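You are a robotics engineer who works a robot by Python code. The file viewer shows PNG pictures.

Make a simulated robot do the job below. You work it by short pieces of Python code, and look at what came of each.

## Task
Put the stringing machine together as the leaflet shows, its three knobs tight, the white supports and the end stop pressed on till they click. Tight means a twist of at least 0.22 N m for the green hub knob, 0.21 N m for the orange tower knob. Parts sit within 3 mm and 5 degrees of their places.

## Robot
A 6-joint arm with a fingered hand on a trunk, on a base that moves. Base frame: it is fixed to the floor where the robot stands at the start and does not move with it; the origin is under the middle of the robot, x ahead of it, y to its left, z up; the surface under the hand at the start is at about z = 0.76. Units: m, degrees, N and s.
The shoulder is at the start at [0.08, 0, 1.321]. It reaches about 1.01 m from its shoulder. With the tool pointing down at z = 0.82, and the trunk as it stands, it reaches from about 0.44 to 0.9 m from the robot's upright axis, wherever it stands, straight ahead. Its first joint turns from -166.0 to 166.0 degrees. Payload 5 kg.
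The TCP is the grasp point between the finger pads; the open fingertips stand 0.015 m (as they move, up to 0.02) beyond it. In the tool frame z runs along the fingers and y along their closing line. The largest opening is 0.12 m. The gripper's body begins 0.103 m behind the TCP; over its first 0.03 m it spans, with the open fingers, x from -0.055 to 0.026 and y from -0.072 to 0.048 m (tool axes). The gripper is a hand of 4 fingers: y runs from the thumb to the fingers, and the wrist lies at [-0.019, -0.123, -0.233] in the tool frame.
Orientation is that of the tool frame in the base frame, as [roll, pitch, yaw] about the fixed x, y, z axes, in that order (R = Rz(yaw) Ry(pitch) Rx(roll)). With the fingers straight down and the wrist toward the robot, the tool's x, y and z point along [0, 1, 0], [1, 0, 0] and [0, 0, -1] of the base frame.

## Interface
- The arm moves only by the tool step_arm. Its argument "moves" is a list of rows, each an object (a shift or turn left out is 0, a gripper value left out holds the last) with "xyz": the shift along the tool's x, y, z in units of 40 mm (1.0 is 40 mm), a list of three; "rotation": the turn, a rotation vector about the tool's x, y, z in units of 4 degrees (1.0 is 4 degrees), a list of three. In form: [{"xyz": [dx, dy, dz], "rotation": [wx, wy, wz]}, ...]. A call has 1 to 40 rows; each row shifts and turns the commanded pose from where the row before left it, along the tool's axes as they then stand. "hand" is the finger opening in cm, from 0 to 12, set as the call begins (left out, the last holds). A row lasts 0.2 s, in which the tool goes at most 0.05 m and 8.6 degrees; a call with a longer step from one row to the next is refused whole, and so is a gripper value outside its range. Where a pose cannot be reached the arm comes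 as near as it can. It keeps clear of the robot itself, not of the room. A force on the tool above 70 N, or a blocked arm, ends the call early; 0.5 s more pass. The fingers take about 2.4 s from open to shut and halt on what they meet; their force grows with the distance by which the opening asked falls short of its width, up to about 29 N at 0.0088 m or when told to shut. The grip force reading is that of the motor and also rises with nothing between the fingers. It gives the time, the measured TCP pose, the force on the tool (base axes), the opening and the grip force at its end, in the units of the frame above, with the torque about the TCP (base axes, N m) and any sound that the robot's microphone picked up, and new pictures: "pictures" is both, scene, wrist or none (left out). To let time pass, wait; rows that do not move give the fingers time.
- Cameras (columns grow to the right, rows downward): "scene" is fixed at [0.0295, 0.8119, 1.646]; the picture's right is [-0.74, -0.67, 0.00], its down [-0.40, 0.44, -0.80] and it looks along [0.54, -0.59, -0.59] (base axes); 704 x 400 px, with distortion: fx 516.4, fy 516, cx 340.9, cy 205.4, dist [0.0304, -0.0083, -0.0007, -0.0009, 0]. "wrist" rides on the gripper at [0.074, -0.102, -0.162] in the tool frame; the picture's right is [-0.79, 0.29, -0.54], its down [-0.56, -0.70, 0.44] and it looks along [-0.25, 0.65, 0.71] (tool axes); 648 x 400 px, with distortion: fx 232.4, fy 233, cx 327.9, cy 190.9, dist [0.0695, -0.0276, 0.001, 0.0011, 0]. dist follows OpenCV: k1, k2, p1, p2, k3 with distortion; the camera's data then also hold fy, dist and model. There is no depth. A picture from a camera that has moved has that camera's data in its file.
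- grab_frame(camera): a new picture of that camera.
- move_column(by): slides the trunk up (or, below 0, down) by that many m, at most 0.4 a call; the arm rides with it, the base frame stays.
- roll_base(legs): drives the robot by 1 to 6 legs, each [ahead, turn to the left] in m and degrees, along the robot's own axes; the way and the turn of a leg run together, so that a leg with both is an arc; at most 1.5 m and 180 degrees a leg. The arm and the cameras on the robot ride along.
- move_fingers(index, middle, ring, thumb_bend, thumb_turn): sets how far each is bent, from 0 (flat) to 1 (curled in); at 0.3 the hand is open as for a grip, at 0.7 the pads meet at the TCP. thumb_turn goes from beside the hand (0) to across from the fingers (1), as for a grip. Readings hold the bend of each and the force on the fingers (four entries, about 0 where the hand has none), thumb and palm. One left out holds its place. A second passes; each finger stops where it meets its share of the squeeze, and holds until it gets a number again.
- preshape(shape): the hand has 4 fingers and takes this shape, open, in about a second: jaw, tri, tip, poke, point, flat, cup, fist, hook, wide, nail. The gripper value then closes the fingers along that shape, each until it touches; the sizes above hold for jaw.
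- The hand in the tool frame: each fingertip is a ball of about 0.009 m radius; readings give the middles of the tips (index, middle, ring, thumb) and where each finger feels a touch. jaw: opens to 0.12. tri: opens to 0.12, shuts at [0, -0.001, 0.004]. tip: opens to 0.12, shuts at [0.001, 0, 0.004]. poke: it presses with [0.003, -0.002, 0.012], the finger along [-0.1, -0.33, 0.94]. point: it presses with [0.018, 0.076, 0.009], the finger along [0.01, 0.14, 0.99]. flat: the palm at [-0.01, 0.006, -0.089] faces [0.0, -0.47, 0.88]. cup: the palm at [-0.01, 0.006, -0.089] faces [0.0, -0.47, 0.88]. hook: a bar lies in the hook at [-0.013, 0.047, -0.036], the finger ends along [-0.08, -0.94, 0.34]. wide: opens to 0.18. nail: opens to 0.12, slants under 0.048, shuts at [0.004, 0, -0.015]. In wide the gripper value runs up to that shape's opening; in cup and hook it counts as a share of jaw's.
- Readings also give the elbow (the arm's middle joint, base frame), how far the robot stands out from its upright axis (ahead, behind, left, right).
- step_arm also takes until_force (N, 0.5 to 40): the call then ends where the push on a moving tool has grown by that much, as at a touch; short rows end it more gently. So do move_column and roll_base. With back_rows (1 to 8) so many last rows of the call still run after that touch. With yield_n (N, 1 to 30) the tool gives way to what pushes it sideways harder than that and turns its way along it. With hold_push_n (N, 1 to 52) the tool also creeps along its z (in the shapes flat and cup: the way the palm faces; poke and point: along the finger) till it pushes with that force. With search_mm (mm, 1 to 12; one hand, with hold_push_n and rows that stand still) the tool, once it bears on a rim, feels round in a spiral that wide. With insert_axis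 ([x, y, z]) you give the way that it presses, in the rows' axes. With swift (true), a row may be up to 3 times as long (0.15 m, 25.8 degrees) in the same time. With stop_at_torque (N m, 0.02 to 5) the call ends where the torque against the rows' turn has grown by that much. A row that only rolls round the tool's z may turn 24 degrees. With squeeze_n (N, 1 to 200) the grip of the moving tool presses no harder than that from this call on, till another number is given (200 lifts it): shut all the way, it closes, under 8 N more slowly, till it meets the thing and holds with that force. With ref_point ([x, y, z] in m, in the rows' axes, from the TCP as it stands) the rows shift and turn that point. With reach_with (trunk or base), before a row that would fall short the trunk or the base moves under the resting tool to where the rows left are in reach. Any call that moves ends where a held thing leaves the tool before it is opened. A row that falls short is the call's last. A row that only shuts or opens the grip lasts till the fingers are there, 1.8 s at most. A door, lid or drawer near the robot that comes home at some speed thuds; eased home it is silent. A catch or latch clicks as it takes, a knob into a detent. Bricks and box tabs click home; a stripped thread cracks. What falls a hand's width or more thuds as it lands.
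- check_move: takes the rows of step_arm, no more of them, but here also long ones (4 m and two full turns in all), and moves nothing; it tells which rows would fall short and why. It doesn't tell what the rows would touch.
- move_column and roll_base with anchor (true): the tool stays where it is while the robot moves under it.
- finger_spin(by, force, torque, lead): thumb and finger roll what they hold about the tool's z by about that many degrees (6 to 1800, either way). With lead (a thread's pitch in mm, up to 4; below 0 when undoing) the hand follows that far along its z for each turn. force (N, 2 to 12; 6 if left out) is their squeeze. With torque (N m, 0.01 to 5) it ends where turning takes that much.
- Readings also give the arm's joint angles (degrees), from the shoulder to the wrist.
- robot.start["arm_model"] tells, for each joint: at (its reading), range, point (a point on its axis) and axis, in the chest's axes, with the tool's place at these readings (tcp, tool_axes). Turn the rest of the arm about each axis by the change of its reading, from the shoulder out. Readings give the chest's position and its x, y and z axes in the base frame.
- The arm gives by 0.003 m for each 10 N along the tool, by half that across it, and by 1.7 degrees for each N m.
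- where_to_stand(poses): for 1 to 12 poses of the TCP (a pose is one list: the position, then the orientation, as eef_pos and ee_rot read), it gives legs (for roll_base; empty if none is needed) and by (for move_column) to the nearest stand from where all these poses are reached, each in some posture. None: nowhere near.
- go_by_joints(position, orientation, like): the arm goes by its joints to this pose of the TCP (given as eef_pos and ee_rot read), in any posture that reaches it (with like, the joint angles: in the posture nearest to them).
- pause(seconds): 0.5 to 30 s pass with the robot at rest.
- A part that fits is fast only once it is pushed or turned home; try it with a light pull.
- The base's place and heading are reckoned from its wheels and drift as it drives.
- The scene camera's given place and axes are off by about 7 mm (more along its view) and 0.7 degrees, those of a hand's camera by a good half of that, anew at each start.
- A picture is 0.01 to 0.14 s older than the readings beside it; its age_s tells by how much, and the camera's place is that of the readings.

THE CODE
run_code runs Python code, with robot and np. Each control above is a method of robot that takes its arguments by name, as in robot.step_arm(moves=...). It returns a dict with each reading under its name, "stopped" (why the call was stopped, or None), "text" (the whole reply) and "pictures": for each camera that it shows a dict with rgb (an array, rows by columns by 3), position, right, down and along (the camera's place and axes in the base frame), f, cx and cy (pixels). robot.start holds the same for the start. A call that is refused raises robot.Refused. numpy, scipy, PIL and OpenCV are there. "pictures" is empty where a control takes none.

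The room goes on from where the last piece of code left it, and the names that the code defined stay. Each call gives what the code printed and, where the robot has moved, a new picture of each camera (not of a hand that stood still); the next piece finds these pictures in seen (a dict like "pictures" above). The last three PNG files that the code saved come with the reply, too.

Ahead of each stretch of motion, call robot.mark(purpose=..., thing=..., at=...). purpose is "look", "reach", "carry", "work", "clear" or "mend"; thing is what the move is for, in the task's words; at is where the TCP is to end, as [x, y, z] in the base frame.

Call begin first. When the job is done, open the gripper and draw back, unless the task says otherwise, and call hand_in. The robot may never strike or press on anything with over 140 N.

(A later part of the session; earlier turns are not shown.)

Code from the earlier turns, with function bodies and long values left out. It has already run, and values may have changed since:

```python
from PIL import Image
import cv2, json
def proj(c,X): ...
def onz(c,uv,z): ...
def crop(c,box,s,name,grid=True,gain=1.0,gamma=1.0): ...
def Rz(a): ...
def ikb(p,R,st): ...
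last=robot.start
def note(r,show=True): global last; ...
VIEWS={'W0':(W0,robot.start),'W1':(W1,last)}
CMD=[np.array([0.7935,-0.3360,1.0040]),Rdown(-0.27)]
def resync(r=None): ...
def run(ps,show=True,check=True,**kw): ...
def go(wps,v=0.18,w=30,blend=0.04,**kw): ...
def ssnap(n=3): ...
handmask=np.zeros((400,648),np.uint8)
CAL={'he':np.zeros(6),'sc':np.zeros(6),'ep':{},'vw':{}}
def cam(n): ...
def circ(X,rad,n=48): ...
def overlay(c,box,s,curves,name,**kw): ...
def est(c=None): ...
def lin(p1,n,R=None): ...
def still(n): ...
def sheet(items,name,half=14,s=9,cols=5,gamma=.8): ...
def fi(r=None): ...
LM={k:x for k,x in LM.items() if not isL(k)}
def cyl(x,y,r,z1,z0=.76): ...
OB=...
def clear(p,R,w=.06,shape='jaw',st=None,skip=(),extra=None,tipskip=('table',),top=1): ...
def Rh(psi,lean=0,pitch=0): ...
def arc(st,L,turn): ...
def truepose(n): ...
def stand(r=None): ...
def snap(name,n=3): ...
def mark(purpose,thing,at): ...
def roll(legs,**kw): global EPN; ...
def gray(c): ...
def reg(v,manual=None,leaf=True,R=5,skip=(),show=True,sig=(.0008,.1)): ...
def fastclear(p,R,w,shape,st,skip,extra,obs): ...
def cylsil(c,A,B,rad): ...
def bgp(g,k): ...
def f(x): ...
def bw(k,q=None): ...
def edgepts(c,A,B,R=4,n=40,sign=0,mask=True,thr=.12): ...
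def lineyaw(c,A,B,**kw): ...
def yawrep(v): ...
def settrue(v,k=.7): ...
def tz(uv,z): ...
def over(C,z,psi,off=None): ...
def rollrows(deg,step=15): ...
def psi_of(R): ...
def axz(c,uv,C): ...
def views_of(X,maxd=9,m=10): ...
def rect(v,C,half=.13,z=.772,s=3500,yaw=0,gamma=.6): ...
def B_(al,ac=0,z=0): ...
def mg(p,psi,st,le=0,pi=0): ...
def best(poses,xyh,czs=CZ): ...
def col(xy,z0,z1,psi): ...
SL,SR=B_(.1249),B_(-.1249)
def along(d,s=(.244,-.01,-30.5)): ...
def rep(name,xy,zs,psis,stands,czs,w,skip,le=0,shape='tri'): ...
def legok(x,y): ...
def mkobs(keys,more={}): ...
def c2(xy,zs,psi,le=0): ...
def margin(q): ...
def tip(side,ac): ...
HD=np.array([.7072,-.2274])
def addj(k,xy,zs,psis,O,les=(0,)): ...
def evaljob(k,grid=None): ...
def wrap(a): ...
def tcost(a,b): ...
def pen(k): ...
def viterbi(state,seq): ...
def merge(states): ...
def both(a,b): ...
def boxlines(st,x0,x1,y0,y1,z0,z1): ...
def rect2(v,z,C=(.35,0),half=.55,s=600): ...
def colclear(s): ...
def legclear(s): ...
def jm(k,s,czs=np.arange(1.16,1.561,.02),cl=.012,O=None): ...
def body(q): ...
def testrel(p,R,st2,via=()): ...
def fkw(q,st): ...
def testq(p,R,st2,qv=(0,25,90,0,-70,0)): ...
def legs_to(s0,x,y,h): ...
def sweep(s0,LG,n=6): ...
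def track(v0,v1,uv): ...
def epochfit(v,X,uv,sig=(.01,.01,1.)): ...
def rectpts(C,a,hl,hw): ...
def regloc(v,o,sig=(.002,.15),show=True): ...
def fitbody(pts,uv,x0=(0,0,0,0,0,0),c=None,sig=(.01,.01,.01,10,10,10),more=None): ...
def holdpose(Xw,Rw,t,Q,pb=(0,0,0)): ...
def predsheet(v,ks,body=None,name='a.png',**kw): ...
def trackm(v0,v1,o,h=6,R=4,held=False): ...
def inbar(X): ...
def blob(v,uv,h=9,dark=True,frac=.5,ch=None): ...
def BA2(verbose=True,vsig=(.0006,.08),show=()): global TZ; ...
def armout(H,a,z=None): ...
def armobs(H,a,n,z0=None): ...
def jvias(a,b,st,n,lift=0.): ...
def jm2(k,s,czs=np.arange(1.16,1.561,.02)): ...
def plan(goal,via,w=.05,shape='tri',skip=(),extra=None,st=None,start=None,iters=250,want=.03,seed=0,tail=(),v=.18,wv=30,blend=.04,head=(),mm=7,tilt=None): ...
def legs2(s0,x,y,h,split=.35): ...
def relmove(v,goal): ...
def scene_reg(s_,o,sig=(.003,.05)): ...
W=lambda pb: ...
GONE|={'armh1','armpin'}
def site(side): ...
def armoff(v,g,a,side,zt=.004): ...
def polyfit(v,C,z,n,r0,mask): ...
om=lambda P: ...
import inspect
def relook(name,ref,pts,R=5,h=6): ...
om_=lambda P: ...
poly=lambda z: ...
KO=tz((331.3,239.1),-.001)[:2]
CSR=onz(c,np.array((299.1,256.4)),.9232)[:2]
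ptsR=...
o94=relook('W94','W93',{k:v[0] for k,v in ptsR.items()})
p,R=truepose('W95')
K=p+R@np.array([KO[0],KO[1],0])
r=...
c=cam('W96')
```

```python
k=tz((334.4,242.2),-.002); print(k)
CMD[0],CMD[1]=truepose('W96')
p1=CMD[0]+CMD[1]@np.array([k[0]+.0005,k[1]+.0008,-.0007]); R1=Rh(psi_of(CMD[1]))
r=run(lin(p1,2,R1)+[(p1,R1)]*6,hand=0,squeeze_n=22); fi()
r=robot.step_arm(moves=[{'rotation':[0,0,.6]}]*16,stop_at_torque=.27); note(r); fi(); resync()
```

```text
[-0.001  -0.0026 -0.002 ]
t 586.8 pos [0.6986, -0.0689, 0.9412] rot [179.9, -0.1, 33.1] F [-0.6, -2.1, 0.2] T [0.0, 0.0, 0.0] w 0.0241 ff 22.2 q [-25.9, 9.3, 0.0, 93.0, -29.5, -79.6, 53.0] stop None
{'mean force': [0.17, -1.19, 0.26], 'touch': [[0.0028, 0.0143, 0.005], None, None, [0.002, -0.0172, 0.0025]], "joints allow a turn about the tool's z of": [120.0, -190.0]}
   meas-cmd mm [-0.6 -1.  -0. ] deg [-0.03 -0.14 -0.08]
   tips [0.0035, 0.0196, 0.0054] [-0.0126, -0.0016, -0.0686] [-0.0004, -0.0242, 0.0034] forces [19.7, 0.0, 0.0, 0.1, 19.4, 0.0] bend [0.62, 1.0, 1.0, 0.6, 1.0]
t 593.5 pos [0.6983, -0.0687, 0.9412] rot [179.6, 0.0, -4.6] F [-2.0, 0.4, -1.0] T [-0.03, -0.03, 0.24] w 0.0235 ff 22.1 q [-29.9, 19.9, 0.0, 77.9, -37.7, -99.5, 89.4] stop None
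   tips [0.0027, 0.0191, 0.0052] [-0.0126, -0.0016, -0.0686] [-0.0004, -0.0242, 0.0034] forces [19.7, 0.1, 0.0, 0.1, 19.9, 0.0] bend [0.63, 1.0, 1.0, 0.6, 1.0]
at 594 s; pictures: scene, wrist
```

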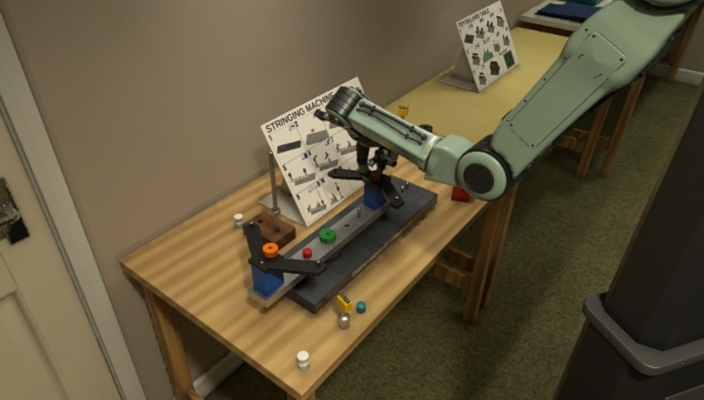

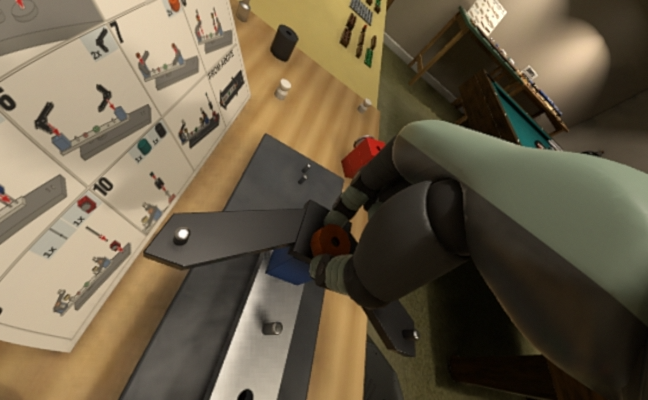

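```python
rows=[{'rotation':[0,0,.5]}]*3
print(robot.check_move(moves=rows)['text'][:200])
r=robot.step_arm(moves=rows,stop_at_torque=.07); note(r); fi(); resync()
snap('W97'); crop(cam('W97'),(295,210,370,275),13,'a.png',gamma=.6)
```

```text
every row is in reach
fingertips at the last pose, as now bent (base frame): [[0.699, -0.087, 0.935], [0.688, -0.063, 1.009], [0.668, -0.057, 1.018], [0.704, -0.045, 0.937]]
t 594.4 pos [0.6987, -0.0687, 0.9412] rot [179.9, -0.3, -10.5] F [-3.0, 1.1, 0.0] T [-0.03, 0.01, 0.31] w 0.024 ff 22.3 q [-29.9, 21.9, 0.0, 74.9, -37.3, -102.1, 95.0] stop None
   tips [0.0027, 0.0191, 0.0052] [-0.0126, -0.0016, -0.0686] [-0.0004, -0.0242, 0.0034] forces [20.0, 0.0, 0.0, 0.0, 20.8, 0.1] bend [0.63, 1.0, 1.0, 0.6, 1.0]
at 594 s; pictures: scene, wrist, a.png
```

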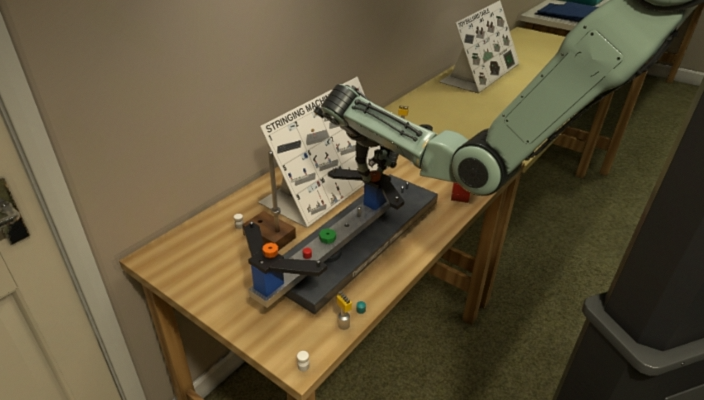

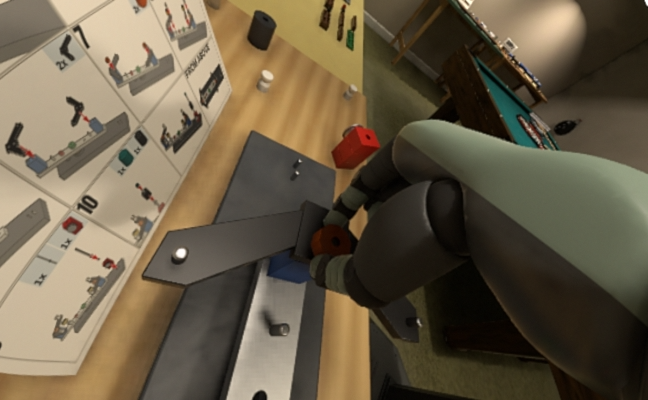

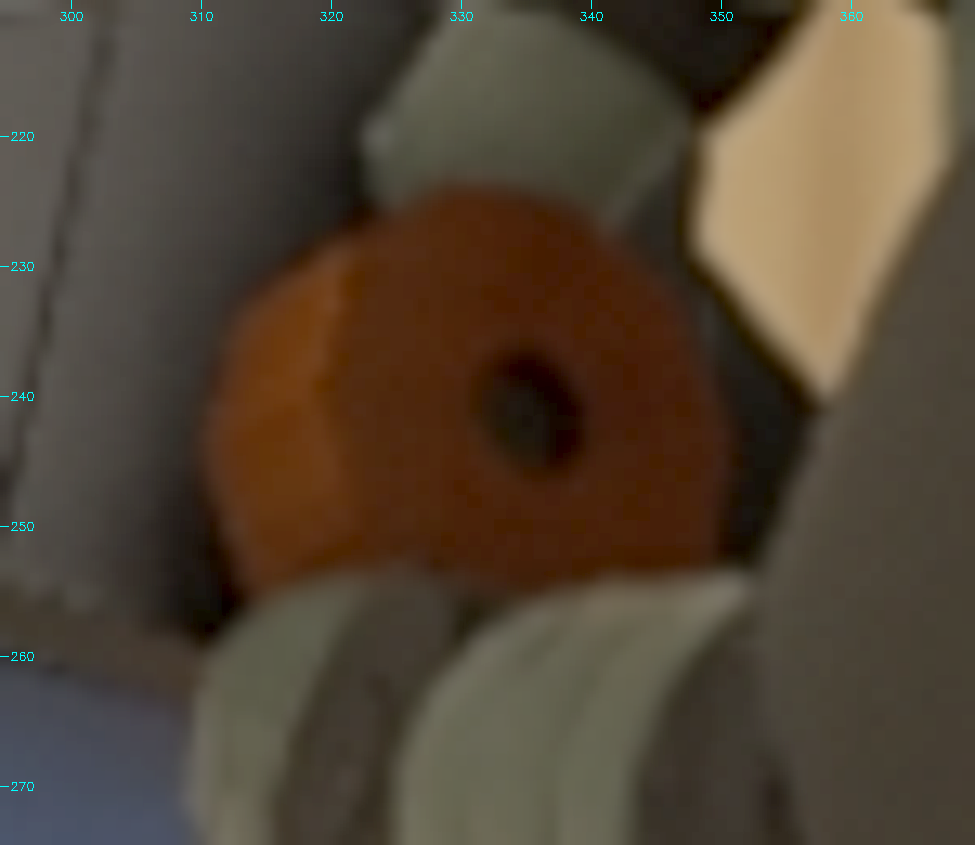

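```python
OB['knR']=cyl(CSR[0],CSR[1],.0165,.9425,.9232)
def best(X,n=6,mind=0):
    out=[]
    for v in VIEWS:
        if v[0]!='W': continue
        try: c=cam(v)
        except Exception: continue
        d=np.array(X)-c['position']
        if d@c['along']<.3*np.linalg.norm(d): continue
        uv=proj(c,np.array(X))[0]
        if 12<uv[0]<636 and 12<uv[1]<388 and not handmask[int(uv[1]),int(uv[0])]: out.append((round(float(np.linalg.norm(d)),3),v,uv))
    out.sort(key=lambda x:x[0]); return out[:n]
it=[]
for k,X in [('wB',(.8134,-.4286,.78)),('wFL',(.515,.375,.78)),('wBL',(.9733,.1706,.78))]:
    it+=[(v,k+' %.2f'%d,uv) for d,v,uv in best(X,5)]
sheet(it,'a.png',half=20,s=6,cols=5,gamma=.8)
it=[]
for k,X in [('cL',(.527,.242,.81)),('cR',(.979,-.587,.81))]:
    it+=[(v,k+' %.2f'%d,uv) for d,v,uv in best(X,8)]
sheet(it,'b.png',half=40,s=4,cols=4,gamma=.8)
```

```text
at 594 s; pictures: a.png, b.png
```

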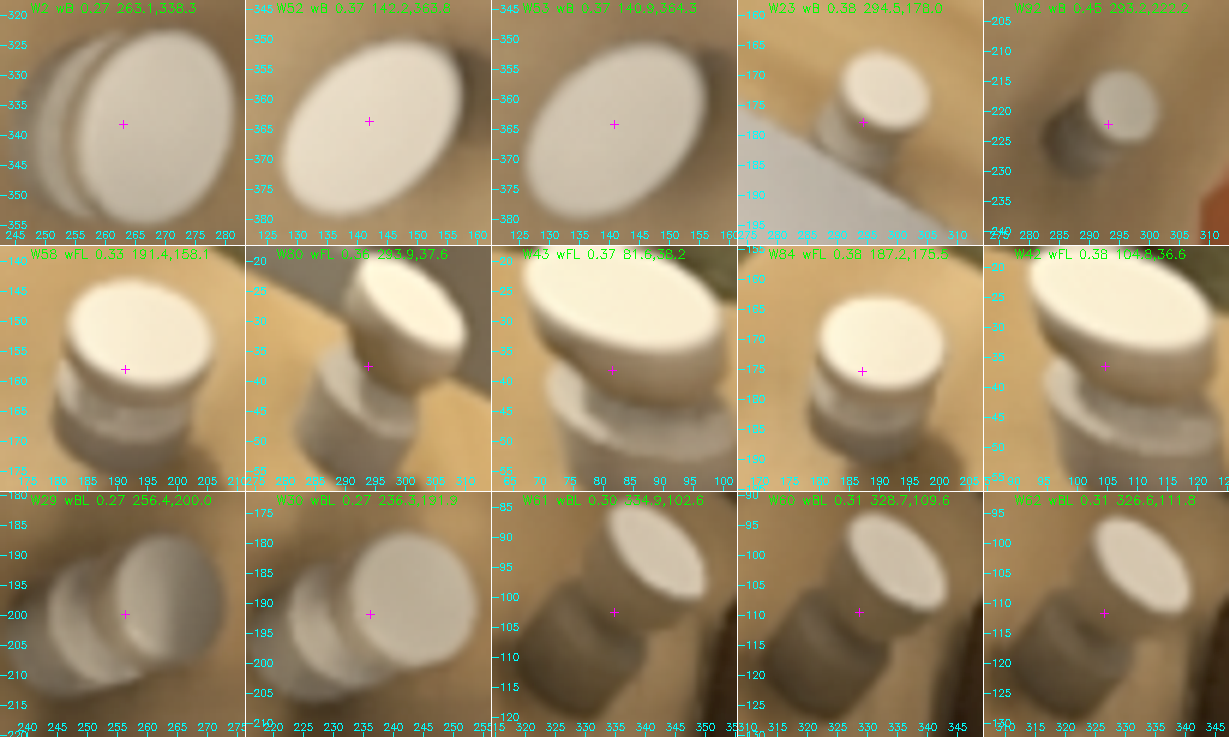

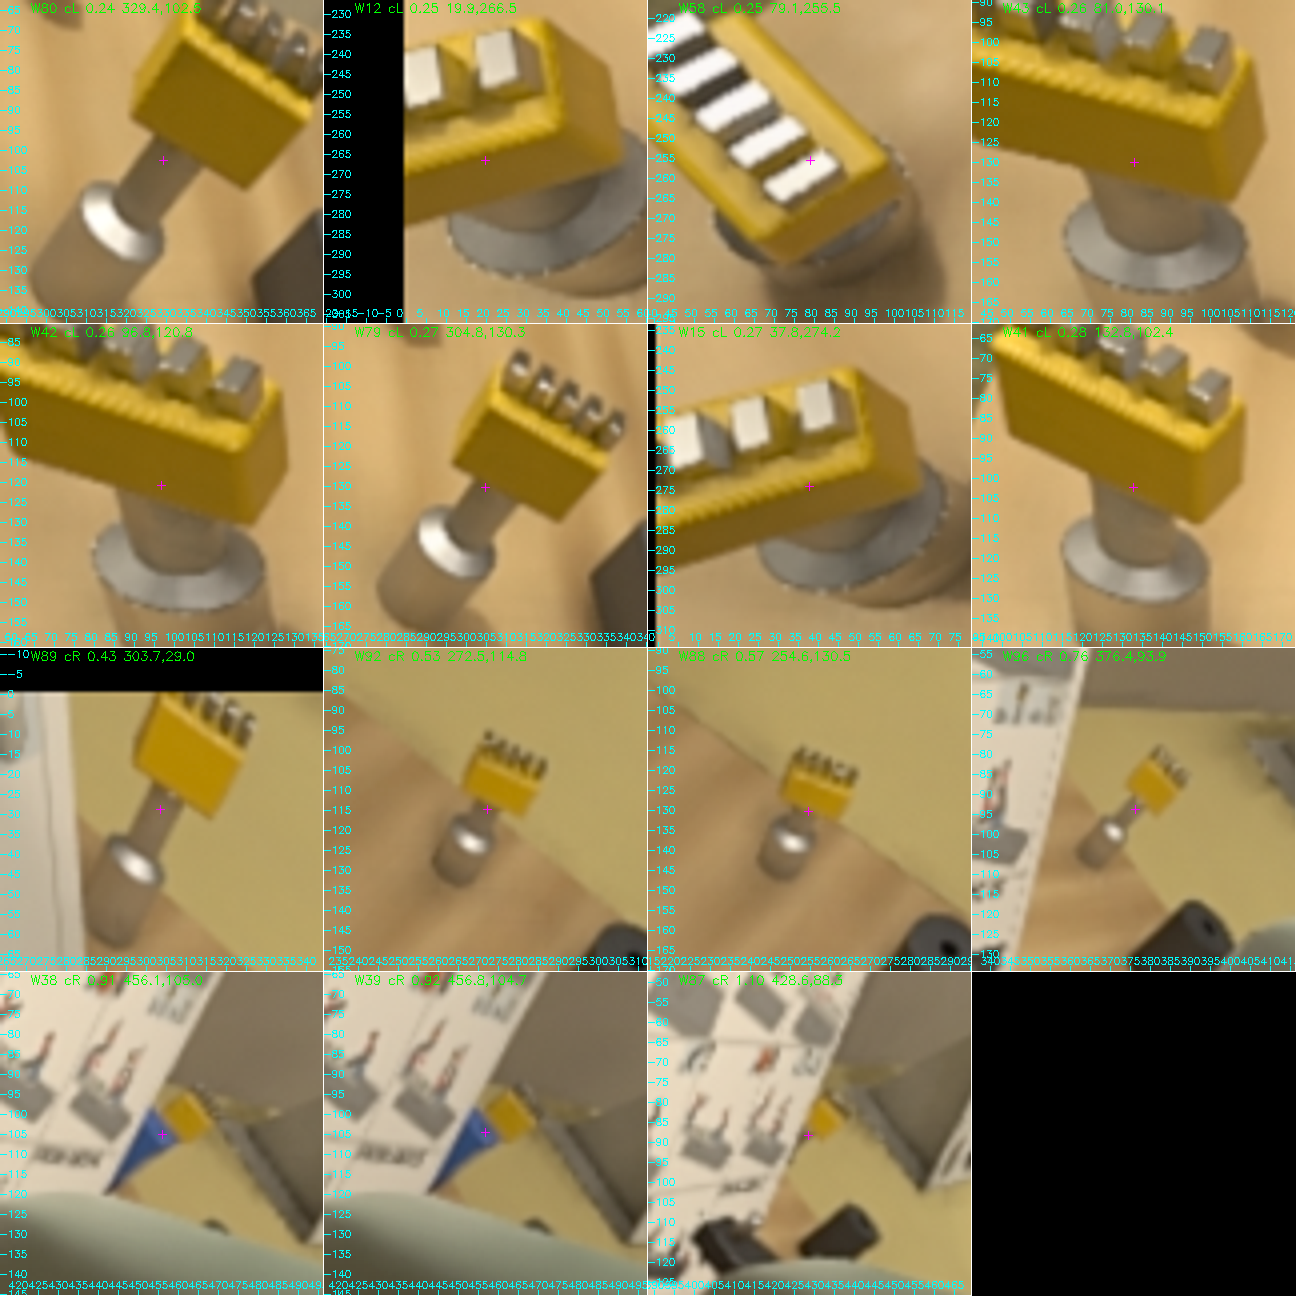

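```python
for v in ['W79','W80','W92','W88','W96','W97']:
    if v not in CAL['vw']: reg(v)
def spool(c,C,z0=.76,r=.0118,h1=.017,h2=.025,h=.035):
    A=lambda z:np.array([C[0],C[1],z0+z])
    return cylsil(c,A(0),A(h1),r)+cylsil(c,A(h2),A(h),r)
def tile(v,X,half,s,curves,gamma=.8):
    c=cam(v); u=proj(c,np.array(X))[0].round().astype(int); im=overlay(c,(u[0]-half,u[1]-half,u[0]+half,u[1]+half),s,curves,None,gamma=gamma,grid=False); cv2.putText(im,v,(4,14),0,.5,(0,255,0)); return im
def grid(T,cols,name):
    T=list(T)
    while len(T)%cols: T.append(np.zeros_like(T[0]))
    Image.fromarray(np.vstack([np.hstack(T[i:i+cols]) for i in range(0,len(T),cols)])).save(name)
print(LM['wB'],LM['wBL'],LM['w_r'],LM['_wF'])
T=[]
for C,vs in [(LM['wB'],['W2','W52','W23','W89','W92']),(LM['wBL'],['W29','W30','W61','W60','W93']),((.515,.375),['W58','W80','W43','W84','W93'])]:
    T+=[tile(v,[C[0],C[1],.78],24,5,spool(cam(v),C)) for v in vs]
grid(T,5,'a.png')
```

```text
no landmarks
no landmarks
no landmarks
reg W88 ['wB', 'wtop'] 0 rms 0.46 corr mm [-0.6 -0.   0.2] [-0.03  0.07 -0.05]
no landmarks
reg W97 ['leafBR', 'wtop'] 0 rms 0.58 corr mm [-0.2  0.1 -0.3] [ 0.08  0.02 -0.09]
[ 0.8134 -0.4286  0.795 ] [0.9735 0.1704 0.7943] [ 0.6134 -0.6044  0.7907] [0.5191 0.3732 0.795 ]
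at 594 s; pictures: a.png
```

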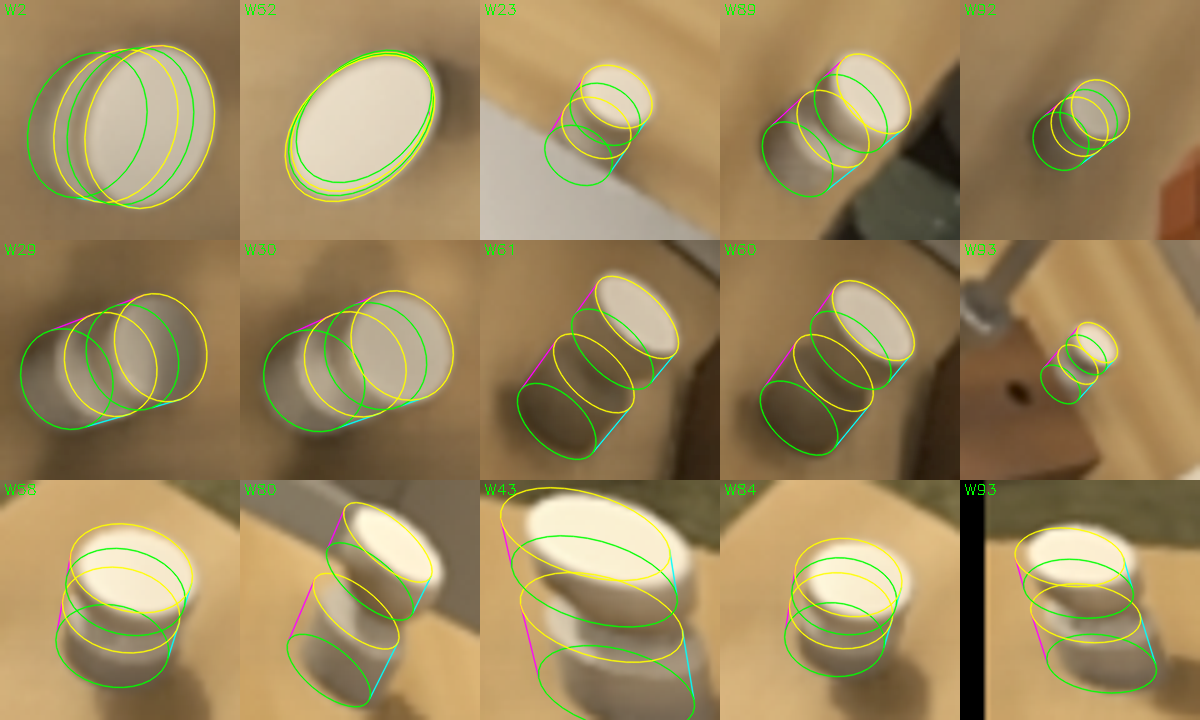

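```python
import time
WH={'wB':np.array([.8134,-.4286]),'wR':np.array([.6134,-.6044]),'wBL':np.array([.9735,.1704]),'wFL':np.array([.5185,.3745])}
TP={'LB':tip(1,1),'LF':tip(1,-1),'RB':tip(-1,1),'RF':tip(-1,-1)}
print({k:np.round(v,4) for k,v in TP.items()},SL,SR)
def P2(C,z,psi,le=0,up=.05): return [(np.array([C[0],C[1],z]),Rh(psi,le)),(np.array([C[0],C[1],z+up]),Rh(psi,le))]
PS=range(-120,121,15)
J2={}
for k,C in WH.items(): J2[k]=([P2(C,.784,a) for a in PS],(k,),'tip',.04)
for k,C in TP.items(): J2['p'+k]=([P2(C,.947,a,up=.04) for a in PS],('mL0','mL1','mL2','mR0','mR1','mR2'),'tip',.04)
for le in (0,-25,20):
    J2['cR%d'%le]=([P2((.979,-.587),.832,a,le) for a in (-59,121)],('clampR',),'tip',.04)
    J2['sL%d'%le]=([P2(SL,.914,a,le) for a in (3.3,183.3)],('bsL',),'tip',.04)
    J2['sR%d'%le]=([P2(SR,.914,a,le) for a in (3.3,183.3)],('bsR',),'tip',.04)
for le in (-15,-25,-35): J2['cL%d'%le]=([P2((.527,.242),.832,a,le,up=.03) for a in (70,)],('clampL',),'tip',.04)
J2['red']=([P2((.5946,-.358),.835,a) for a in (28,-152)],('red','drum'),'tri',.075)
J2['redp']=([P2(HD,.872,a) for a in (-86.7,93.3)],('hpins',),'tri',.075)
J2['rod']=([P2((.8486,.141),1.02,a,up=.07) for a in PS],('rod','collar'),'tip',.03)
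J2['rodp']=([P2(HD,1.112,a,up=.07) for a in PS],(),'tip',.03)
J2['wt']=([P2((.8683,-.5686),.795,a,35) for a in PS],('weight',),'tri',.065)
J2['wtp']=([P2(HD,.995,a,35,up=.18) for a in PS],(),'tri',.065)
J2['teal']=([P2((.527,.18),.778,a) for a in PS],('teal','clampL'),'tip',.045)
J2['tealp']=([P2(HD,1.13,a,up=.04) for a in PS],(),'tip',.045)
def obsof(skip):
    os_=[o for k,o in OB.items() if k not in skip]; return (np.array([o[1] for o in os_]),np.array([np.linalg.norm(o[2]) if o[0]=='b' else np.hypot(o[2],o[3]) for o in os_]),os_)
def ev(k,s,czs=np.arange(1.12,1.561,.04),cl=.008,n=20):
    PP,sk,sh,w=J2[k]; O=obsof(tuple(sk)+('table',)); cand=[]
    for i,P in enumerate(PP):
        for cz in czs:
            m=99
            for p,R in P:
                m=min(m,margin(ikb(p,R,(*s,cz))))
                if m<3: break
            if m>=3: cand.append((m,i,cz))
    cand.sort(reverse=True); bad=set()
    for m,i,cz in cand[:60]:
        c=min(fastclear(p,R,w,sh,(*s,cz),(),None,O)[0] for p,R in PP[i])
        if c>cl: return (round(m),round(float(cz),2),round(psi_of(PP[i][0][1])),round(c*1e3))
    return (0,0,0,0)
t0=time.time(); sC=stand()[:3]
for s in [sC,(.2,-.12,0),along(.24,sC)]:
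    print(np.round(s,2),round(legclear(np.array(s)),2),round(colclear(s),2),{k:ev(k,s) for k in J2},time.time()-t0)
```

```text
{'LB': array([0.7774, 0.273 , 0.    ]), 'LF': array([0.5777, 0.2615, 0.    ]), 'RB': array([ 0.7943, -0.0195,  0.    ]), 'RF': array([ 0.5946, -0.031 ,  0.    ])} [0.6788 0.2457 0.    ] [ 0.6932 -0.0037  0.    ]
Traceback (most recent call last):
  File "code265", line 31, in ev
    m=min(m,margin(ikb(p,R,(*s,cz))))
            ~~~~~~^^^^^^^^^^^^^^^^^^
  File "code149", line 3, in margin
    return min(_margin(q),(body(q)+.013)*300,(q[2]-14))
                           ~~~~^^^
  File "code156", line 2, in body
    _,_,pts,ax=fk(q,True); e=pts[2]; o=[]
               ~~^^^^^^^^
  File "code5", line 13, in fk
    return (R@TP+t,R@TA,np.array(pts),np.array(axs)) if full else (R@TP+t,R@TA)
            ~^~~
ValueError: matmul: Input operand 1 does not have enough dimensions (has 0, gufunc core with signature (n?,k),(k,m?)->(n?,m?) requires 1)
at 594 s; pictures: none, as the robot has not moved
```

```python
TIPS=TP
print(robot.start['arm_model'].keys() if isinstance(robot.start['arm_model'],dict) else robot.start['arm_model'])
TP=np.array(robot.start['arm_model']['tcp'])
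import types,dis
G=globals(); used={}
def names(co):
    s={i.argval for i in dis.get_instructions(co) if i.opname=='LOAD_GLOBAL'}
    for c_ in co.co_consts:
        if isinstance(c_,types.CodeType): s|=names(c_)
    return s
for n,f in list(G.items()):
    if isinstance(f,types.FunctionType) and f.__code__.co_filename.startswith('code'):
        for x in names(f.__code__): used.setdefault(x,[]).append(n)
print(sorted(x for x in used if x in G and not callable(G[x]) and not isinstance(G[x],types.ModuleType)))
for x in ['PS','WH','T','C','C1','CS','K','k','o','a','rr','res','best','grid','tile','spool','ev','P2','poly','om_','up','goal','pts','it','names','used','G','relook','obsof','rows','t0','sC','st','c','p','R','v','uv','ps','r','s','f','n']:
    if x in used: print(x,used[x])
print(np.round(fkw(last['joint angles'],stand())[0],4) if True else '',last['eef_pos'])
```

```text
dict_keys(['at', 'range', 'point', 'axis', 'slides', 'tcp', 'tool_axes'])
['A7', 'AP', 'ARM3', 'AUTO', 'AX', 'AY', 'BG', 'BLf', 'BPOSE', 'BR', 'BRt', 'BT', 'BU', 'BV', 'CAL', 'CMD', 'CT', 'CUR', 'CZS', 'Ck', 'EPN', 'EPOCH', 'FE', 'GONE', 'GRID', 'HC3', 'HS', 'HUB', 'J', 'J2', 'KO', 'L1', 'L2', 'LEGS', 'LM', 'LOG', 'LP', 'LREF', 'OB', 'OBS', 'PEN', 'PT', 'Q', 'R', 'RCT', 'RD', 'RNG', 'Rb', 'SH', 'ST', 'TA', 'TC', 'TIPOBS', 'TM', 'TP', 'TRc', 'TZ', 'UU', 'VIEWS', 'VV', 'W1', 'WR', 'ZB', 'ZPRI', 'ZZ', 'a', 'au', 'av', 'bend0', 'ex', 'handmask', 'last', 'p', 'q0', 'robot', 'rr', 'st', 't', 'up0']
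a ['poly']
rr ['poly']
names ['names']
obsof ['ev']
st ['rect2']
p ['W']
R ['W']
[0.4407 0.204  0.6232] [0.6987, -0.0687, 0.9412]
at 594 s; pictures: none, as the robot has not moved
```

```python
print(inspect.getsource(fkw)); print(robot.start['arm_model']['tcp'],TP)
import linecache
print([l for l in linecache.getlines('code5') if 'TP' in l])
q=np.array(last['joint angles']); print(q, ikb(*est(),stand()))
```

```text
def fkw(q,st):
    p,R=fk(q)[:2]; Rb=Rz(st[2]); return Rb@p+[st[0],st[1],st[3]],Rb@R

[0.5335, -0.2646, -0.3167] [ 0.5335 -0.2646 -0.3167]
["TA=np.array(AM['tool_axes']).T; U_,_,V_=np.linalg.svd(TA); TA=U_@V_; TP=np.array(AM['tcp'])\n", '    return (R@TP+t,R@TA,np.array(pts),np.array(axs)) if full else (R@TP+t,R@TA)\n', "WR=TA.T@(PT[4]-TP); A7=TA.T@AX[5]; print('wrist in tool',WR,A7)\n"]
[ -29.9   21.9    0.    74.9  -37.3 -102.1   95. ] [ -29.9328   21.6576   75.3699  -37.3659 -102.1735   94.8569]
at 594 s; pictures: none, as the robot has not moved
```

```python
t0=time.time(); sC=stand()[:3]
for s in [sC,(.2,-.12,0),along(.24,sC)]:
    print(np.round(s,2),round(legclear(np.array(s)),2),round(colclear(s),2),{k:ev(k,s) for k in J2},time.time()-t0)
```

```text
[  0.1    0.09 -28.95] 0.19 0.37 {'wB': (40, 1.2, -45, 50), 'wR': (40, 1.2, -45, 50), 'wBL': (0, 0, 0, 0), 'wFL': (23, 1.56, 75, 12), 'pLB': (51, 1.56, 15, 50), 'pLF': (27, 1.56, 75, 50), 'pRB': (49, 1.56, 0, 50), 'pRF': (29, 1.56, 30, 50), 'cR0': (0, 0, 0, 0), 'sL0': (31, 1.48, 3, 23), 'sR0': (42, 1.56, 3, 14), 'cR-25': (0, 0, 0, 0), 'sL-25': (30, 1.56, 3, 9), 'sR-25': (34, 1.48, 3, 29), 'cR20': (0, 0, 0, 0), 'sL20': (33, 1.44, 3, 30), 'sR20': (0, 0, 0, 0), 'cL-15': (0, 0, 0, 0), 'cL-25': (0, 0, 0, 0), 'cL-35': (0, 0, 0, 0), 'red': (28, 1.48, 28, 47), 'redp': (38, 1.56, -87, 48), 'rod': (39, 1.56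, 15, 50), 'rodp': (18, 1.56, -30, 50), 'wt': (0, 0, 0, 0), 'wtp': (32, 1.56, -60, 50), 'teal': (32, 1.56, 90, 15), 'tealp': (20, 1.56, -30, 50)} 4.392384767532349
[ 0.2  -0.12  0.  ] 0.27 0.34 {'wB': (54, 1.44, -30, 50), 'wR': (43, 1.48, -90, 50), 'wBL': (13, 1.16, -60, 13), 'wFL': (30, 1.56, 75, 12), 'pLB': (50, 1.56, 45, 50), 'pLF': (32, 1.56, 90, 50), 'pRB': (44, 1.56, 15, 48), 'pRF': (15, 1.56, 75, 50), 'cR0': (29, 1.12, -59, 50), 'sL0': (33, 1.56, 3, 23), 'sR0': (17, 1.44, 3, 14), 'cR-25': (0, 0, 0, 0), 'sL-25': (25, 1.56, 3, 9), 'sR-25': (20, 1.48, 3, 29), 'cR20': (40, 1.16, -59, 43), 'sL20': (29, 1.44, 3, 30), 'sR20': (0, 0, 0, 0), 'cL-15': (0, 0, 0, 0), 'cL-25': (0, 0, 0, 0), 'cL-35': (12, 1.28, 70, 11), 'red': (21, 1.56, 28, 47), 'redp': (21, 1.56, -87, 48), 'rod': (34, 1.56, 30, 50), 'rodp': (8, 1.56, -15, 50), 'wt': (58, 1.32, -75, 50), 'wtp': (15, 1.56, -15, 50), 'teal': (33, 1.56, 120, 19), 'tealp': (10, 1.56, -15, 50)} 9.800158500671387
[  0.31  -0.03 -28.95] 0.09 0.17 {'wB': (55, 1.48, -60, 50), 'wR': (50, 1.48, -90, 50), 'wBL': (22, 1.4, -60, 13), 'wFL': (12, 1.44, 60, 31), 'pLB': (30, 1.52, 75, 50), 'pLF': (15, 1.56, 15, 50), 'pRB': (24, 1.52, 45, 50), 'pRF': (6, 1.56, -30, 50), 'cR0': (38, 1.28, -59, 50), 'sL0': (12, 1.44, 3, 23), 'sR0': (0, 0, 0, 0), 'cR-25': (30, 1.16, -59, 29), 'sL-25': (9, 1.56, 3, 9), 'sR-25': (0, 0, 0, 0), 'cR20': (44, 1.28, -59, 50), 'sL20': (9, 1.4, 3, 30), 'sR20': (0, 0, 0, 0), 'cL-15': (0, 0, 0, 0), 'cL-25': (0, 0, 0, 0), 'cL-35': (30, 1.48, 70, 11), 'red': (18, 1.56, 28, 47), 'redp': (11, 1.48, -87, 48), 'rod': (27, 1.56, 30, 50), 'rodp': (0, 0, 0, 0), 'wt': (61, 1.36, -90, 50), 'wtp': (4, 1.56, -15, 50), 'teal': (26, 1.48, 15, 22), 'tealp': (3, 1.56, 0, 50)} 15.219645977020264
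at 594 s; pictures: none, as the robot has not moved
```

```python
J2['sR-35']=([P2(SR,.914,a,-35) for a in (3.3,)],('bsR',),'tip',.04)
J2['rodp']=([P2(HD,1.112,a,up=.05) for a in range(-60,31,15)],(),'tip',.03)
J2['tealp']=([P2(HD,1.13,a,up=.025) for a in range(-60,31,15)],(),'tip',.045)
J2['wtp']=([P2(HD,.995,a,35,up=.18) for a in range(-75,31,15)],(),'tri',.065)
J2['wBL']=([P2(WH['wBL'],.784,a) for a in (-75,-60,-45)],('wBL',),'tip',.04)
def mq(k,s,czs=np.arange(1.12,1.561,.04)):
    return max(min(margin(ikb(p,R,(*s,cz))) for p,R in P) for P in J2[k][0] for cz in czs)
KS=['wBL','cR0','cL-35','sR-35','rodp','wtp','tealp']
t0=time.time(); res=[]
for x in np.arange(.12,.261,.035):
  for y in np.arange(-.16,.121,.04):
    for h in (-45,-30,-15,0,15):
        s=(x,y,h); ms=[]
        for k in KS:
            ms.append(round(mq(k,s)))
            if ms[-1]<6: break
        if min(ms)>=6: res.append((min(ms),np.round(s,3).tolist(),ms))
res.sort(reverse=True); print(time.time()-t0)
for x in res[:25]: print(x)
```

```text
38.77286982536316
(13, [0.19, -0.08, -45.0], [18, 13, 14, 15, 13, 18, 14])
(12, [0.225, -0.04, -45.0], [25, 22, 21, 13, 12, 14, 13])
(12, [0.19, -0.08, -30.0], [21, 16, 13, 18, 12, 17, 14])
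(12, [0.19, -0.12, 0.0], [21, 23, 13, 25, 12, 16, 13])
(12, [0.19, -0.12, -15.0], [19, 28, 12, 22, 12, 17, 13])
(12, [0.19, -0.16, 15.0], [19, 28, 17, 31, 12, 16, 13])
(11, [0.225, -0.04, -30.0], [26, 23, 17, 14, 11, 15, 12])
(11, [0.19, -0.08, -15.0], [24, 13, 11, 20, 12, 16, 13])
(11, [0.19, -0.12, 15.0], [25, 12, 11, 28, 12, 15, 13])
(11, [0.19, -0.12, -30.0], [16, 30, 11, 19, 12, 18, 13])
(11, [0.19, -0.16, 0.0], [18, 32, 16, 29, 11, 17, 12])
(11, [0.19, -0.16, -15.0], [11, 33, 13, 25, 11, 16, 13])
(10, [0.26, 0.0, -45.0], [30, 26, 30, 10, 10, 15, 11])
(10, [0.225, -0.04, -15.0], [27, 19, 10, 14, 11, 15, 12])
(10, [0.225, -0.08, -30.0], [24, 33, 15, 14, 10, 14, 11])
(10, [0.225, -0.08, -45.0], [20, 32, 17, 12, 10, 16, 12])
(10, [0.225, -0.12, -45.0], [18, 34, 11, 11, 10, 14, 11])
(9, [0.225, -0.08, -15.0], [24, 33, 11, 15, 9, 13, 10])
(9, [0.225, -0.12, 15.0], [24, 33, 10, 20, 9, 13, 10])
(9, [0.225, -0.12, 0.0], [24, 34, 11, 18, 9, 14, 10])
(9, [0.225, -0.12, -15.0], [21, 35, 12, 17, 9, 15, 9])
(9, [0.225, -0.12, -30.0], [19, 35, 12, 15, 9, 14, 9])
(9, [0.225, -0.16, 15.0], [21, 35, 15, 25, 9, 11, 9])
(8, [0.26, 0.0, -30.0], [30, 26, 25, 8, 10, 16, 10])
(8, [0.26, -0.04, -45.0], [26, 34, 26, 11, 8, 12, 10])
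at 594 s; pictures: none, as the robot has not moved
```

```python
KS=['wBL','cR0','cL-35','sR-35','rodp','wtp','tealp','pRF','wFL','redp','sL0']
t0=time.time(); res=[]
for L in (.14,.16,.18,.2,.22):
    for th in (0,-10,-20,-30,-40):
        s=arc(sC,L,th); ms=[round(mq(k,s)) for k in KS]; res.append((min(ms),L,th,np.round(s,3).tolist(),ms,round(legclear(np.array(s)),2),round(colclear(s),2)))
res.sort(reverse=True); print(time.time()-t0,KS)
for x in res[:10]: print(x)
for s in [(.2,-.1,-20),(.2,-.13,-5),(.2,-.08,-35)]: print(s,[round(mq(k,s)) for k in KS])
```

```text
Traceback (most recent call last):
  File "code270", line 5, in <module>
    s=arc(sC,L,th); ms=[round(mq(k,s)) for k in KS]; res.append((min(ms),L,th,np.round(s,3).tolist(),ms,round(legclear(np.array(s)),2),round(colclear(s),2)))
  File "code58", line 4, in arc
    d=Rz(st[2])[:2,:2]@d; return (st[0]+d[0],st[1]+d[1],st[2]+turn,st[3])
                                                                   ~~^^^
IndexError: tuple index out of range
at 594 s; pictures: none, as the robot has not moved
```

```python
t0=time.time(); res=[]; sC4=stand()
for L in (.14,.16,.18,.2,.22):
    for th in (0,-10,-20,-30,-40):
        s=arc(sC4,L,th)[:3]; ms=[round(mq(k,s)) for k in KS]; res.append((min(ms),L,th,np.round(s,3).tolist(),ms,round(legclear(np.array(s)),2),round(colclear(s),2)))
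res.sort(reverse=True); print(time.time()-t0,KS)
for x in res[:10]: print(x)
for s in [(.2,-.1,-20),(.2,-.13,-5),(.2,-.08,-35)]: print(s,[round(mq(k,s)) for k in KS])
```

```text
43.0637903213501 ['wBL', 'cR0', 'cL-35', 'sR-35', 'rodp', 'wtp', 'tealp', 'pRF', 'wFL', 'redp', 'sL0']
(8, 0.18, -20, [0.239, -0.023, -48.95], [24, 23, 26, 12, 11, 15, 12, 9, 8, 24, 9], np.float64(0.12), np.float64(0.2))
(7, 0.2, -20, [0.255, -0.035, -48.95], [27, 33, 26, 12, 9, 12, 10, 9, 7, 22, 8], np.float64(0.13), np.float64(0.18))
(7, 0.18, -10, [0.249, -0.01, -38.95], [28, 25, 25, 11, 10, 15, 11, 7, 12, 26, 12], np.float64(0.11), np.float64(0.21))
(6, 0.22, -10, [0.282, -0.033, -38.95], [27, 36, 28, 10, 7, 9, 8, 6, 10, 17, 11], np.float64(0.11), np.float64(0.18))
(6, 0.22, -20, [0.27, -0.048, -48.95], [25, 35, 26, 11, 8, 12, 8, 11, 6, 18, 8], np.float64(0.13), np.float64(0.17))
(5, 0.18, 0, [0.258, 0.003, -28.95], [30, 23, 24, 8, 10, 16, 11, 5, 17, 28, 13], np.float64(0.09), np.float64(0.22))
(4, 0.2, -10, [0.266, -0.022, -38.95], [29, 34, 27, 10, 7, 12, 9, 4, 11, 22, 11], np.float64(0.11), np.float64(0.19))
(3, 0.18, -30, [0.228, -0.033, -58.95], [25, 15, 24, 11, 12, 15, 13, 12, 3, 22, 4], np.float64(0.14), np.float64(0.19))
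(2, 0.22, -30, [0.257, -0.061, -58.95], [23, 34, 23, 11, 10, 15, 10, 16, 3, 19, 2], np.float64(0.19), np.float64(0.17))
(2, 0.2, 0, [0.275, -0.007, -28.95], [32, 33, 26, 6, 7, 12, 8, 2, 15, 22, 12], np.float64(0.09), np.float64(0.2))
(0.2, -0.1, -20) [21, 29, 12, 19, 12, 16, 12, 14, 34, 20, 23]
(0.2, -0.13, -5) [20, 32, 13, 23, 11, 16, 12, 16, 40, 19, 32]
(0.2, -0.08, -35) [23, 23, 14, 16, 12, 17, 13, 14, 24, 21, 16]
at 594 s; pictures: none, as the robot has not moved
```

```python
sD=(.2,-.105,-18)
s0=stand()
for sp in (.3,.5,.7): print(sp,np.round(legs2(s0,*sD,split=sp),3).tolist())
LG=legs2(s0,*sD,split=.5)
p0,R0=est(); p0=p0+[0,0,.075]; R0=Rh(-85)
def ride(p,R,s0,s): Rr=Rz(s[2]-s0[2]); return Rr@(p-[s0[0],s0[1],0])+[s[0],s[1],0],Rr@R
for s in sweep(s0,LG,4):
    p,R=ride(p0,R0,s0,s); print(np.round(s,2),p.round(2),round(psi_of(R)),clear(p,R,.045,'tip',s),round(legclear(np.array(s[:3])),2),round(colclear(s),2))
for le in (0,10,20,30):
    print(le,[(round(cz,2),round(min(margin(ikb(p,R,(*sD,cz))) for p,R in P2((.979,-.587),.832,-59,le)))) for cz in np.arange(1.12,1.45,.04)],[(round(cz,2),round(min(margin(ikb(p,R,(*sD,cz))) for p,R in P2(SL,.914,3.3,le,up=.08)))) for cz in np.arange(1.36,1.57,.04)],clear(np.array([*SL[:2],.914]),Rh(3.3,le),.035,'tip',(*sD,1.5),skip=('bsL',))[0])
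```

```text
0.3 [[0.072, -75.474], [0.168, 86.424]]
0.5 [[0.119, -73.275], [0.119, 84.225]]
0.7 [[0.165, -71.095], [0.071, 82.045]]
[  0.1    0.09 -28.95   1.53] [ 0.7  -0.06  1.02] -85 ((0.061, 'knR', 'tip'), 10.604668667989912) 0.19 0.37
[  0.12   0.07 -47.27   1.53] [ 0.64 -0.26  1.02] -103 ((0.147, 'mR0', 'tip'), 10.604668667989898) 0.14 0.31
[  0.14   0.05 -65.59   1.53] [ 0.53 -0.43  1.02] -122 ((0.158, 'red', 'tip'), 10.604668667989912) 0.14 0.27
[  0.15   0.02 -83.91   1.53] [ 0.36 -0.56  1.02] -140 ((0.284, 'red', 'tip'), 10.604668667989912) 0.19 0.24
[   0.15   -0.01 -102.22    1.53] [ 0.17 -0.63  1.02] -158 ((0.436, 'red', 'upper'), 10.604668667989912) 0.22 0.18
[  0.15  -0.04 -81.17   1.53] [ 0.39 -0.61  1.02] -137 ((0.278, 'wR', 'tip'), 10.604668667989912) 0.24 0.25
[  0.15  -0.07 -60.11   1.53] [ 0.59 -0.51  1.02] -116 ((0.177, 'red', 'tip'), 10.604668667989912) 0.21 0.27
[  0.17  -0.09 -39.06   1.53] [ 0.73 -0.35  1.02] -95 ((0.184, 'red', 'tip'), 10.604668667989912) 0.22 0.29
[  0.2   -0.1  -18.     1.53] [ 0.82 -0.14  1.02] -74 ((0.093, 'mR2', 'tip'), 10.604668667989898) 0.21 0.31
0 [(np.float64(1.12), 30), (np.float64(1.16), 27), (np.float64(1.2), 23), (np.float64(1.24), 16), (np.float64(1.28), -99), (np.float64(1.32), -99), (np.float64(1.36), -99), (np.float64(1.4), -99), (np.float64(1.44), -99)] [(np.float64(1.36), 6), (np.float64(1.4), 11), (np.float64(1.44), 17), (np.float64(1.48), 23), (np.float64(1.52), 24), (np.float64(1.56), 24)] (0.024, 'mL1', 'fing')
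10 [(np.float64(1.12), 34), (np.float64(1.16), 36), (np.float64(1.2), 33), (np.float64(1.24), 28), (np.float64(1.28), 21), (np.float64(1.32), 6), (np.float64(1.36), -99), (np.float64(1.4), -99), (np.float64(1.44), -99)] [(np.float64(1.36), 10), (np.float64(1.4), 17), (np.float64(1.44), 23), (np.float64(1.48), 23), (np.float64(1.52), 23), (np.float64(1.56), 23)] (0.029, 'mL1', 'fing')
20 [(np.float64(1.12), 36), (np.float64(1.16), 40), (np.float64(1.2), 39), (np.float64(1.24), 34), (np.float64(1.28), 28), (np.float64(1.32), 18), (np.float64(1.36), -99), (np.float64(1.4), -99), (np.float64(1.44), -99)] [(np.float64(1.36), 17), (np.float64(1.4), 23), (np.float64(1.44), 22), (np.float64(1.48), 21), (np.float64(1.52), 21), (np.float64(1.56), 21)] (0.031, 'mL1', 'tip')
30 [(np.float64(1.12), 39), (np.float64(1.16), 43), (np.float64(1.2), 42), (np.float64(1.24), 38), (np.float64(1.28), 31), (np.float64(1.32), 22), (np.float64(1.36), -99), (np.float64(1.4), -99), (np.float64(1.44), -99)] [(np.float64(1.36), 21), (np.float64(1.4), 22), (np.float64(1.44), 20), (np.float64(1.48), 19), (np.float64(1.52), 19), (np.float64(1.56), 19)] (0.03, 'mL1', 'tip')
at 594 s; pictures: none, as the robot has not moved
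```

```python
J2['cR15']=([P2((.979,-.587),.832,-59,15)],('clampR',),'tip',.04); J2['sL15']=([P2(SL,.914,3.3,15)],('bsL',),'tip',.04)
KS=['wBL','cR15','cL-35','sR-35','rodp','wtp','tealp','pRF','wFL','redp','sL15','red','teal']
print(KS)
for s in [(.21,-.07,-38),(.205,-.06,-35),(.21,-.05,-35),(.2,-.07,-30),(.215,-.06,-30),(.215,-.045,-40)]:
    print(s,np.round(legs2(s0,*s,split=.5),3).tolist(),[round(mq(k,s)) for k in KS])
```

```text
['wBL', 'cR15', 'cL-35', 'sR-35', 'rodp', 'wtp', 'tealp', 'pRF', 'wFL', 'redp', 'sL15', 'red', 'teal']
(0.21, -0.07, -38) [[0.1, -48.602], [0.1, 39.552]] [21, 37, 16, 15, 12, 16, 13, 11, 19, 21, 16, 29, 19]
(0.205, -0.06, -35) [[0.094, -49.152], [0.094, 43.102]] [25, 34, 15, 15, 12, 15, 13, 14, 21, 22, 18, 29, 20]
(0.21, -0.05, -35) [[0.091, -42.824], [0.091, 36.774]] [23, 33, 16, 15, 12, 15, 13, 13, 22, 23, 17, 28, 19]
(0.2, -0.07, -30) [[0.098, -57.634], [0.098, 56.584]] [22, 34, 14, 17, 12, 16, 13, 15, 26, 22, 19, 29, 22]
(0.215, -0.06, -30) [[0.097, -46.691], [0.097, 45.641]] [25, 37, 15, 15, 12, 14, 12, 11, 24, 22, 18, 27, 20]
(0.215, -0.045, -40) [[0.09, -35.771], [0.09, 24.721]] [23, 33, 18, 14, 12, 15, 13, 12, 17, 23, 15, 28, 17]
at 594 s; pictures: none, as the robot has not moved
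```

```python
sD=(.21,-.05,-37); LG=legs2(s0,*sD,split=.5); print(LG)
CMD[0],CMD[1]=est()
up=(CMD[0]+np.array([0,0,.03]),CMD[1]); up2=(CMD[0]+np.array([0,-.01,.085]),Rh(-80))
print(min(clear(*ride(up2[0],up2[1],s0,s),.045,'tip',s) for s in sweep(s0,LG,6)))
mark('clear','orange tower knob',up2[0])
r=run(still(3),hand=4.5,show=False); fi()
r=go([up,up2],v=.15,blend=.02)
snap('W98'); ssnap('S98')
mark('reach','yellow clamp',[.979,-.587,.832])
r=roll(LG)
snap('W99'); ssnap('S99')
```

```text
[[0.0907156320980833, -41.817576077001405], [0.09071563209808325, 33.76753904253577]]
((0.07, 'knR', 'tip'), 12.525388853780811)
{'mean force': [-0.59, 0.34, -0.63], "joints allow a turn about the tool's z of": [80.0, -240.0]}
   tips [-0.0003, 0.0321, 0.0038] [-0.0106, -0.0049, -0.0563] [-0.0004, -0.0326, 0.0032] forces [0.0, 0.1, 0.0, 0.0, 0.0, 0.0] bend [0.55, 0.93, 0.95, 0.54, 1.0]
t 598.1 pos [0.6999, -0.0765, 1.026] rot [-179.7, 0.1, 9.2] F [0.9, 0.0, -0.2] T [0.0, 0.0, -0.02] w 0.0468 ff 0.0 q [-28.0, 17.8, 0.0, 95.6, -37.1, -102.8, 67.7] stop None
{"joints allow a turn about the tool's z of": [20.0, -170.0]}
   meas-cmd mm [ 1.6  2.7 -0.7] deg [ 0.28  0.15 -0.56]
Traceback (most recent call last):
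  File "code274", line 8, in <module>
    snap('W98'); ssnap('S98')
                 ~~~~~^^^^^^^
  File "code11", line 61, in ssnap
    cs=[robot.grab_frame(camera='scene')['pictures']['scene'] for i in range(n)]
                                                                       ~~~~~^^^
TypeError: 'str' object cannot be interpreted as an integer
at 598 s; pictures: scene, wrist
```

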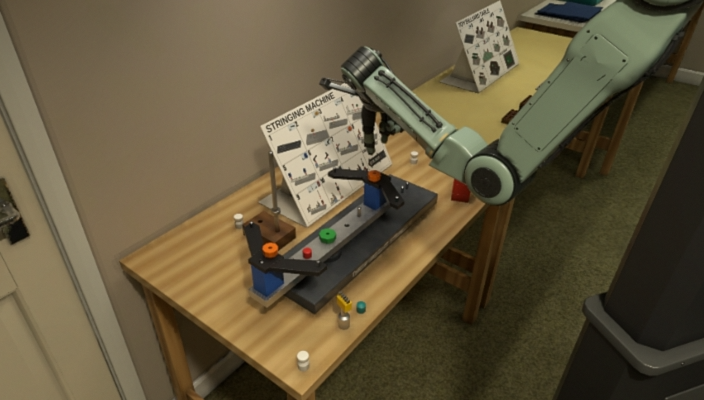

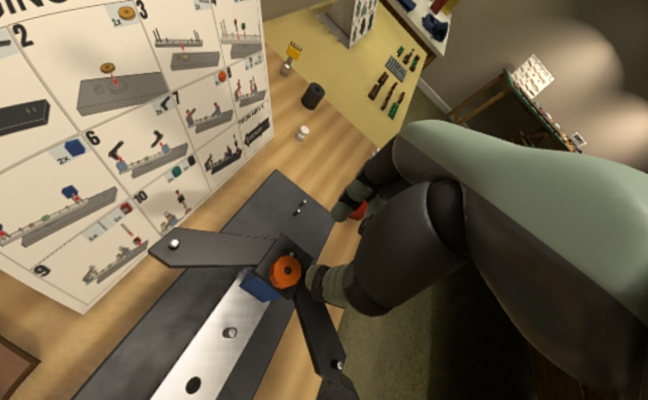

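```python
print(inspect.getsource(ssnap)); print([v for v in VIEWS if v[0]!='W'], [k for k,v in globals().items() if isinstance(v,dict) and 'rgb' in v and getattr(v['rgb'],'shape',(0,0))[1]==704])
reg('W98')
c=cam('W98'); 
for k,uv,z in [('knob',blob('W98',(287.5,270),h=6),.9425),('tipRB',(174,243),.935),('sR',(232.5,332),.869),('hole',blob('W98',(193.5,385),h=12),.8418)]:
    X=onz(c,np.array(uv,float),z); print(k,np.round(uv,1),X,np.round(inbar(X),4))
predsheet('W98',['sRtop','bHoleR','pinA','pinB','baseBR','leafBL','leafBR','wB','wtop','_g'],name='a.png')
```

```text
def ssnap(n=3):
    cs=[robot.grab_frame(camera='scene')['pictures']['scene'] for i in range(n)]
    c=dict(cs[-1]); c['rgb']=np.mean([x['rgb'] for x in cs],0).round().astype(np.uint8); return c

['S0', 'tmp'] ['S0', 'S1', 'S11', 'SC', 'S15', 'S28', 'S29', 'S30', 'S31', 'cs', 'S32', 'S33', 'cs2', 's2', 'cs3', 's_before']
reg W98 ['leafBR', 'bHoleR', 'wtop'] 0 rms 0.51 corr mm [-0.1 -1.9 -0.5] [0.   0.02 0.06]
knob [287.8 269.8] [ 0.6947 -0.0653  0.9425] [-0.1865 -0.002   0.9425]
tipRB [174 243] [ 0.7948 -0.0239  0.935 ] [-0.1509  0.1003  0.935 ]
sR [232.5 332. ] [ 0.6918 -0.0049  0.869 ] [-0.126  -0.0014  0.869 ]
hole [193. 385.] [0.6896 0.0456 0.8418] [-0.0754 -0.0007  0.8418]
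at 598 s; pictures: a.png
```

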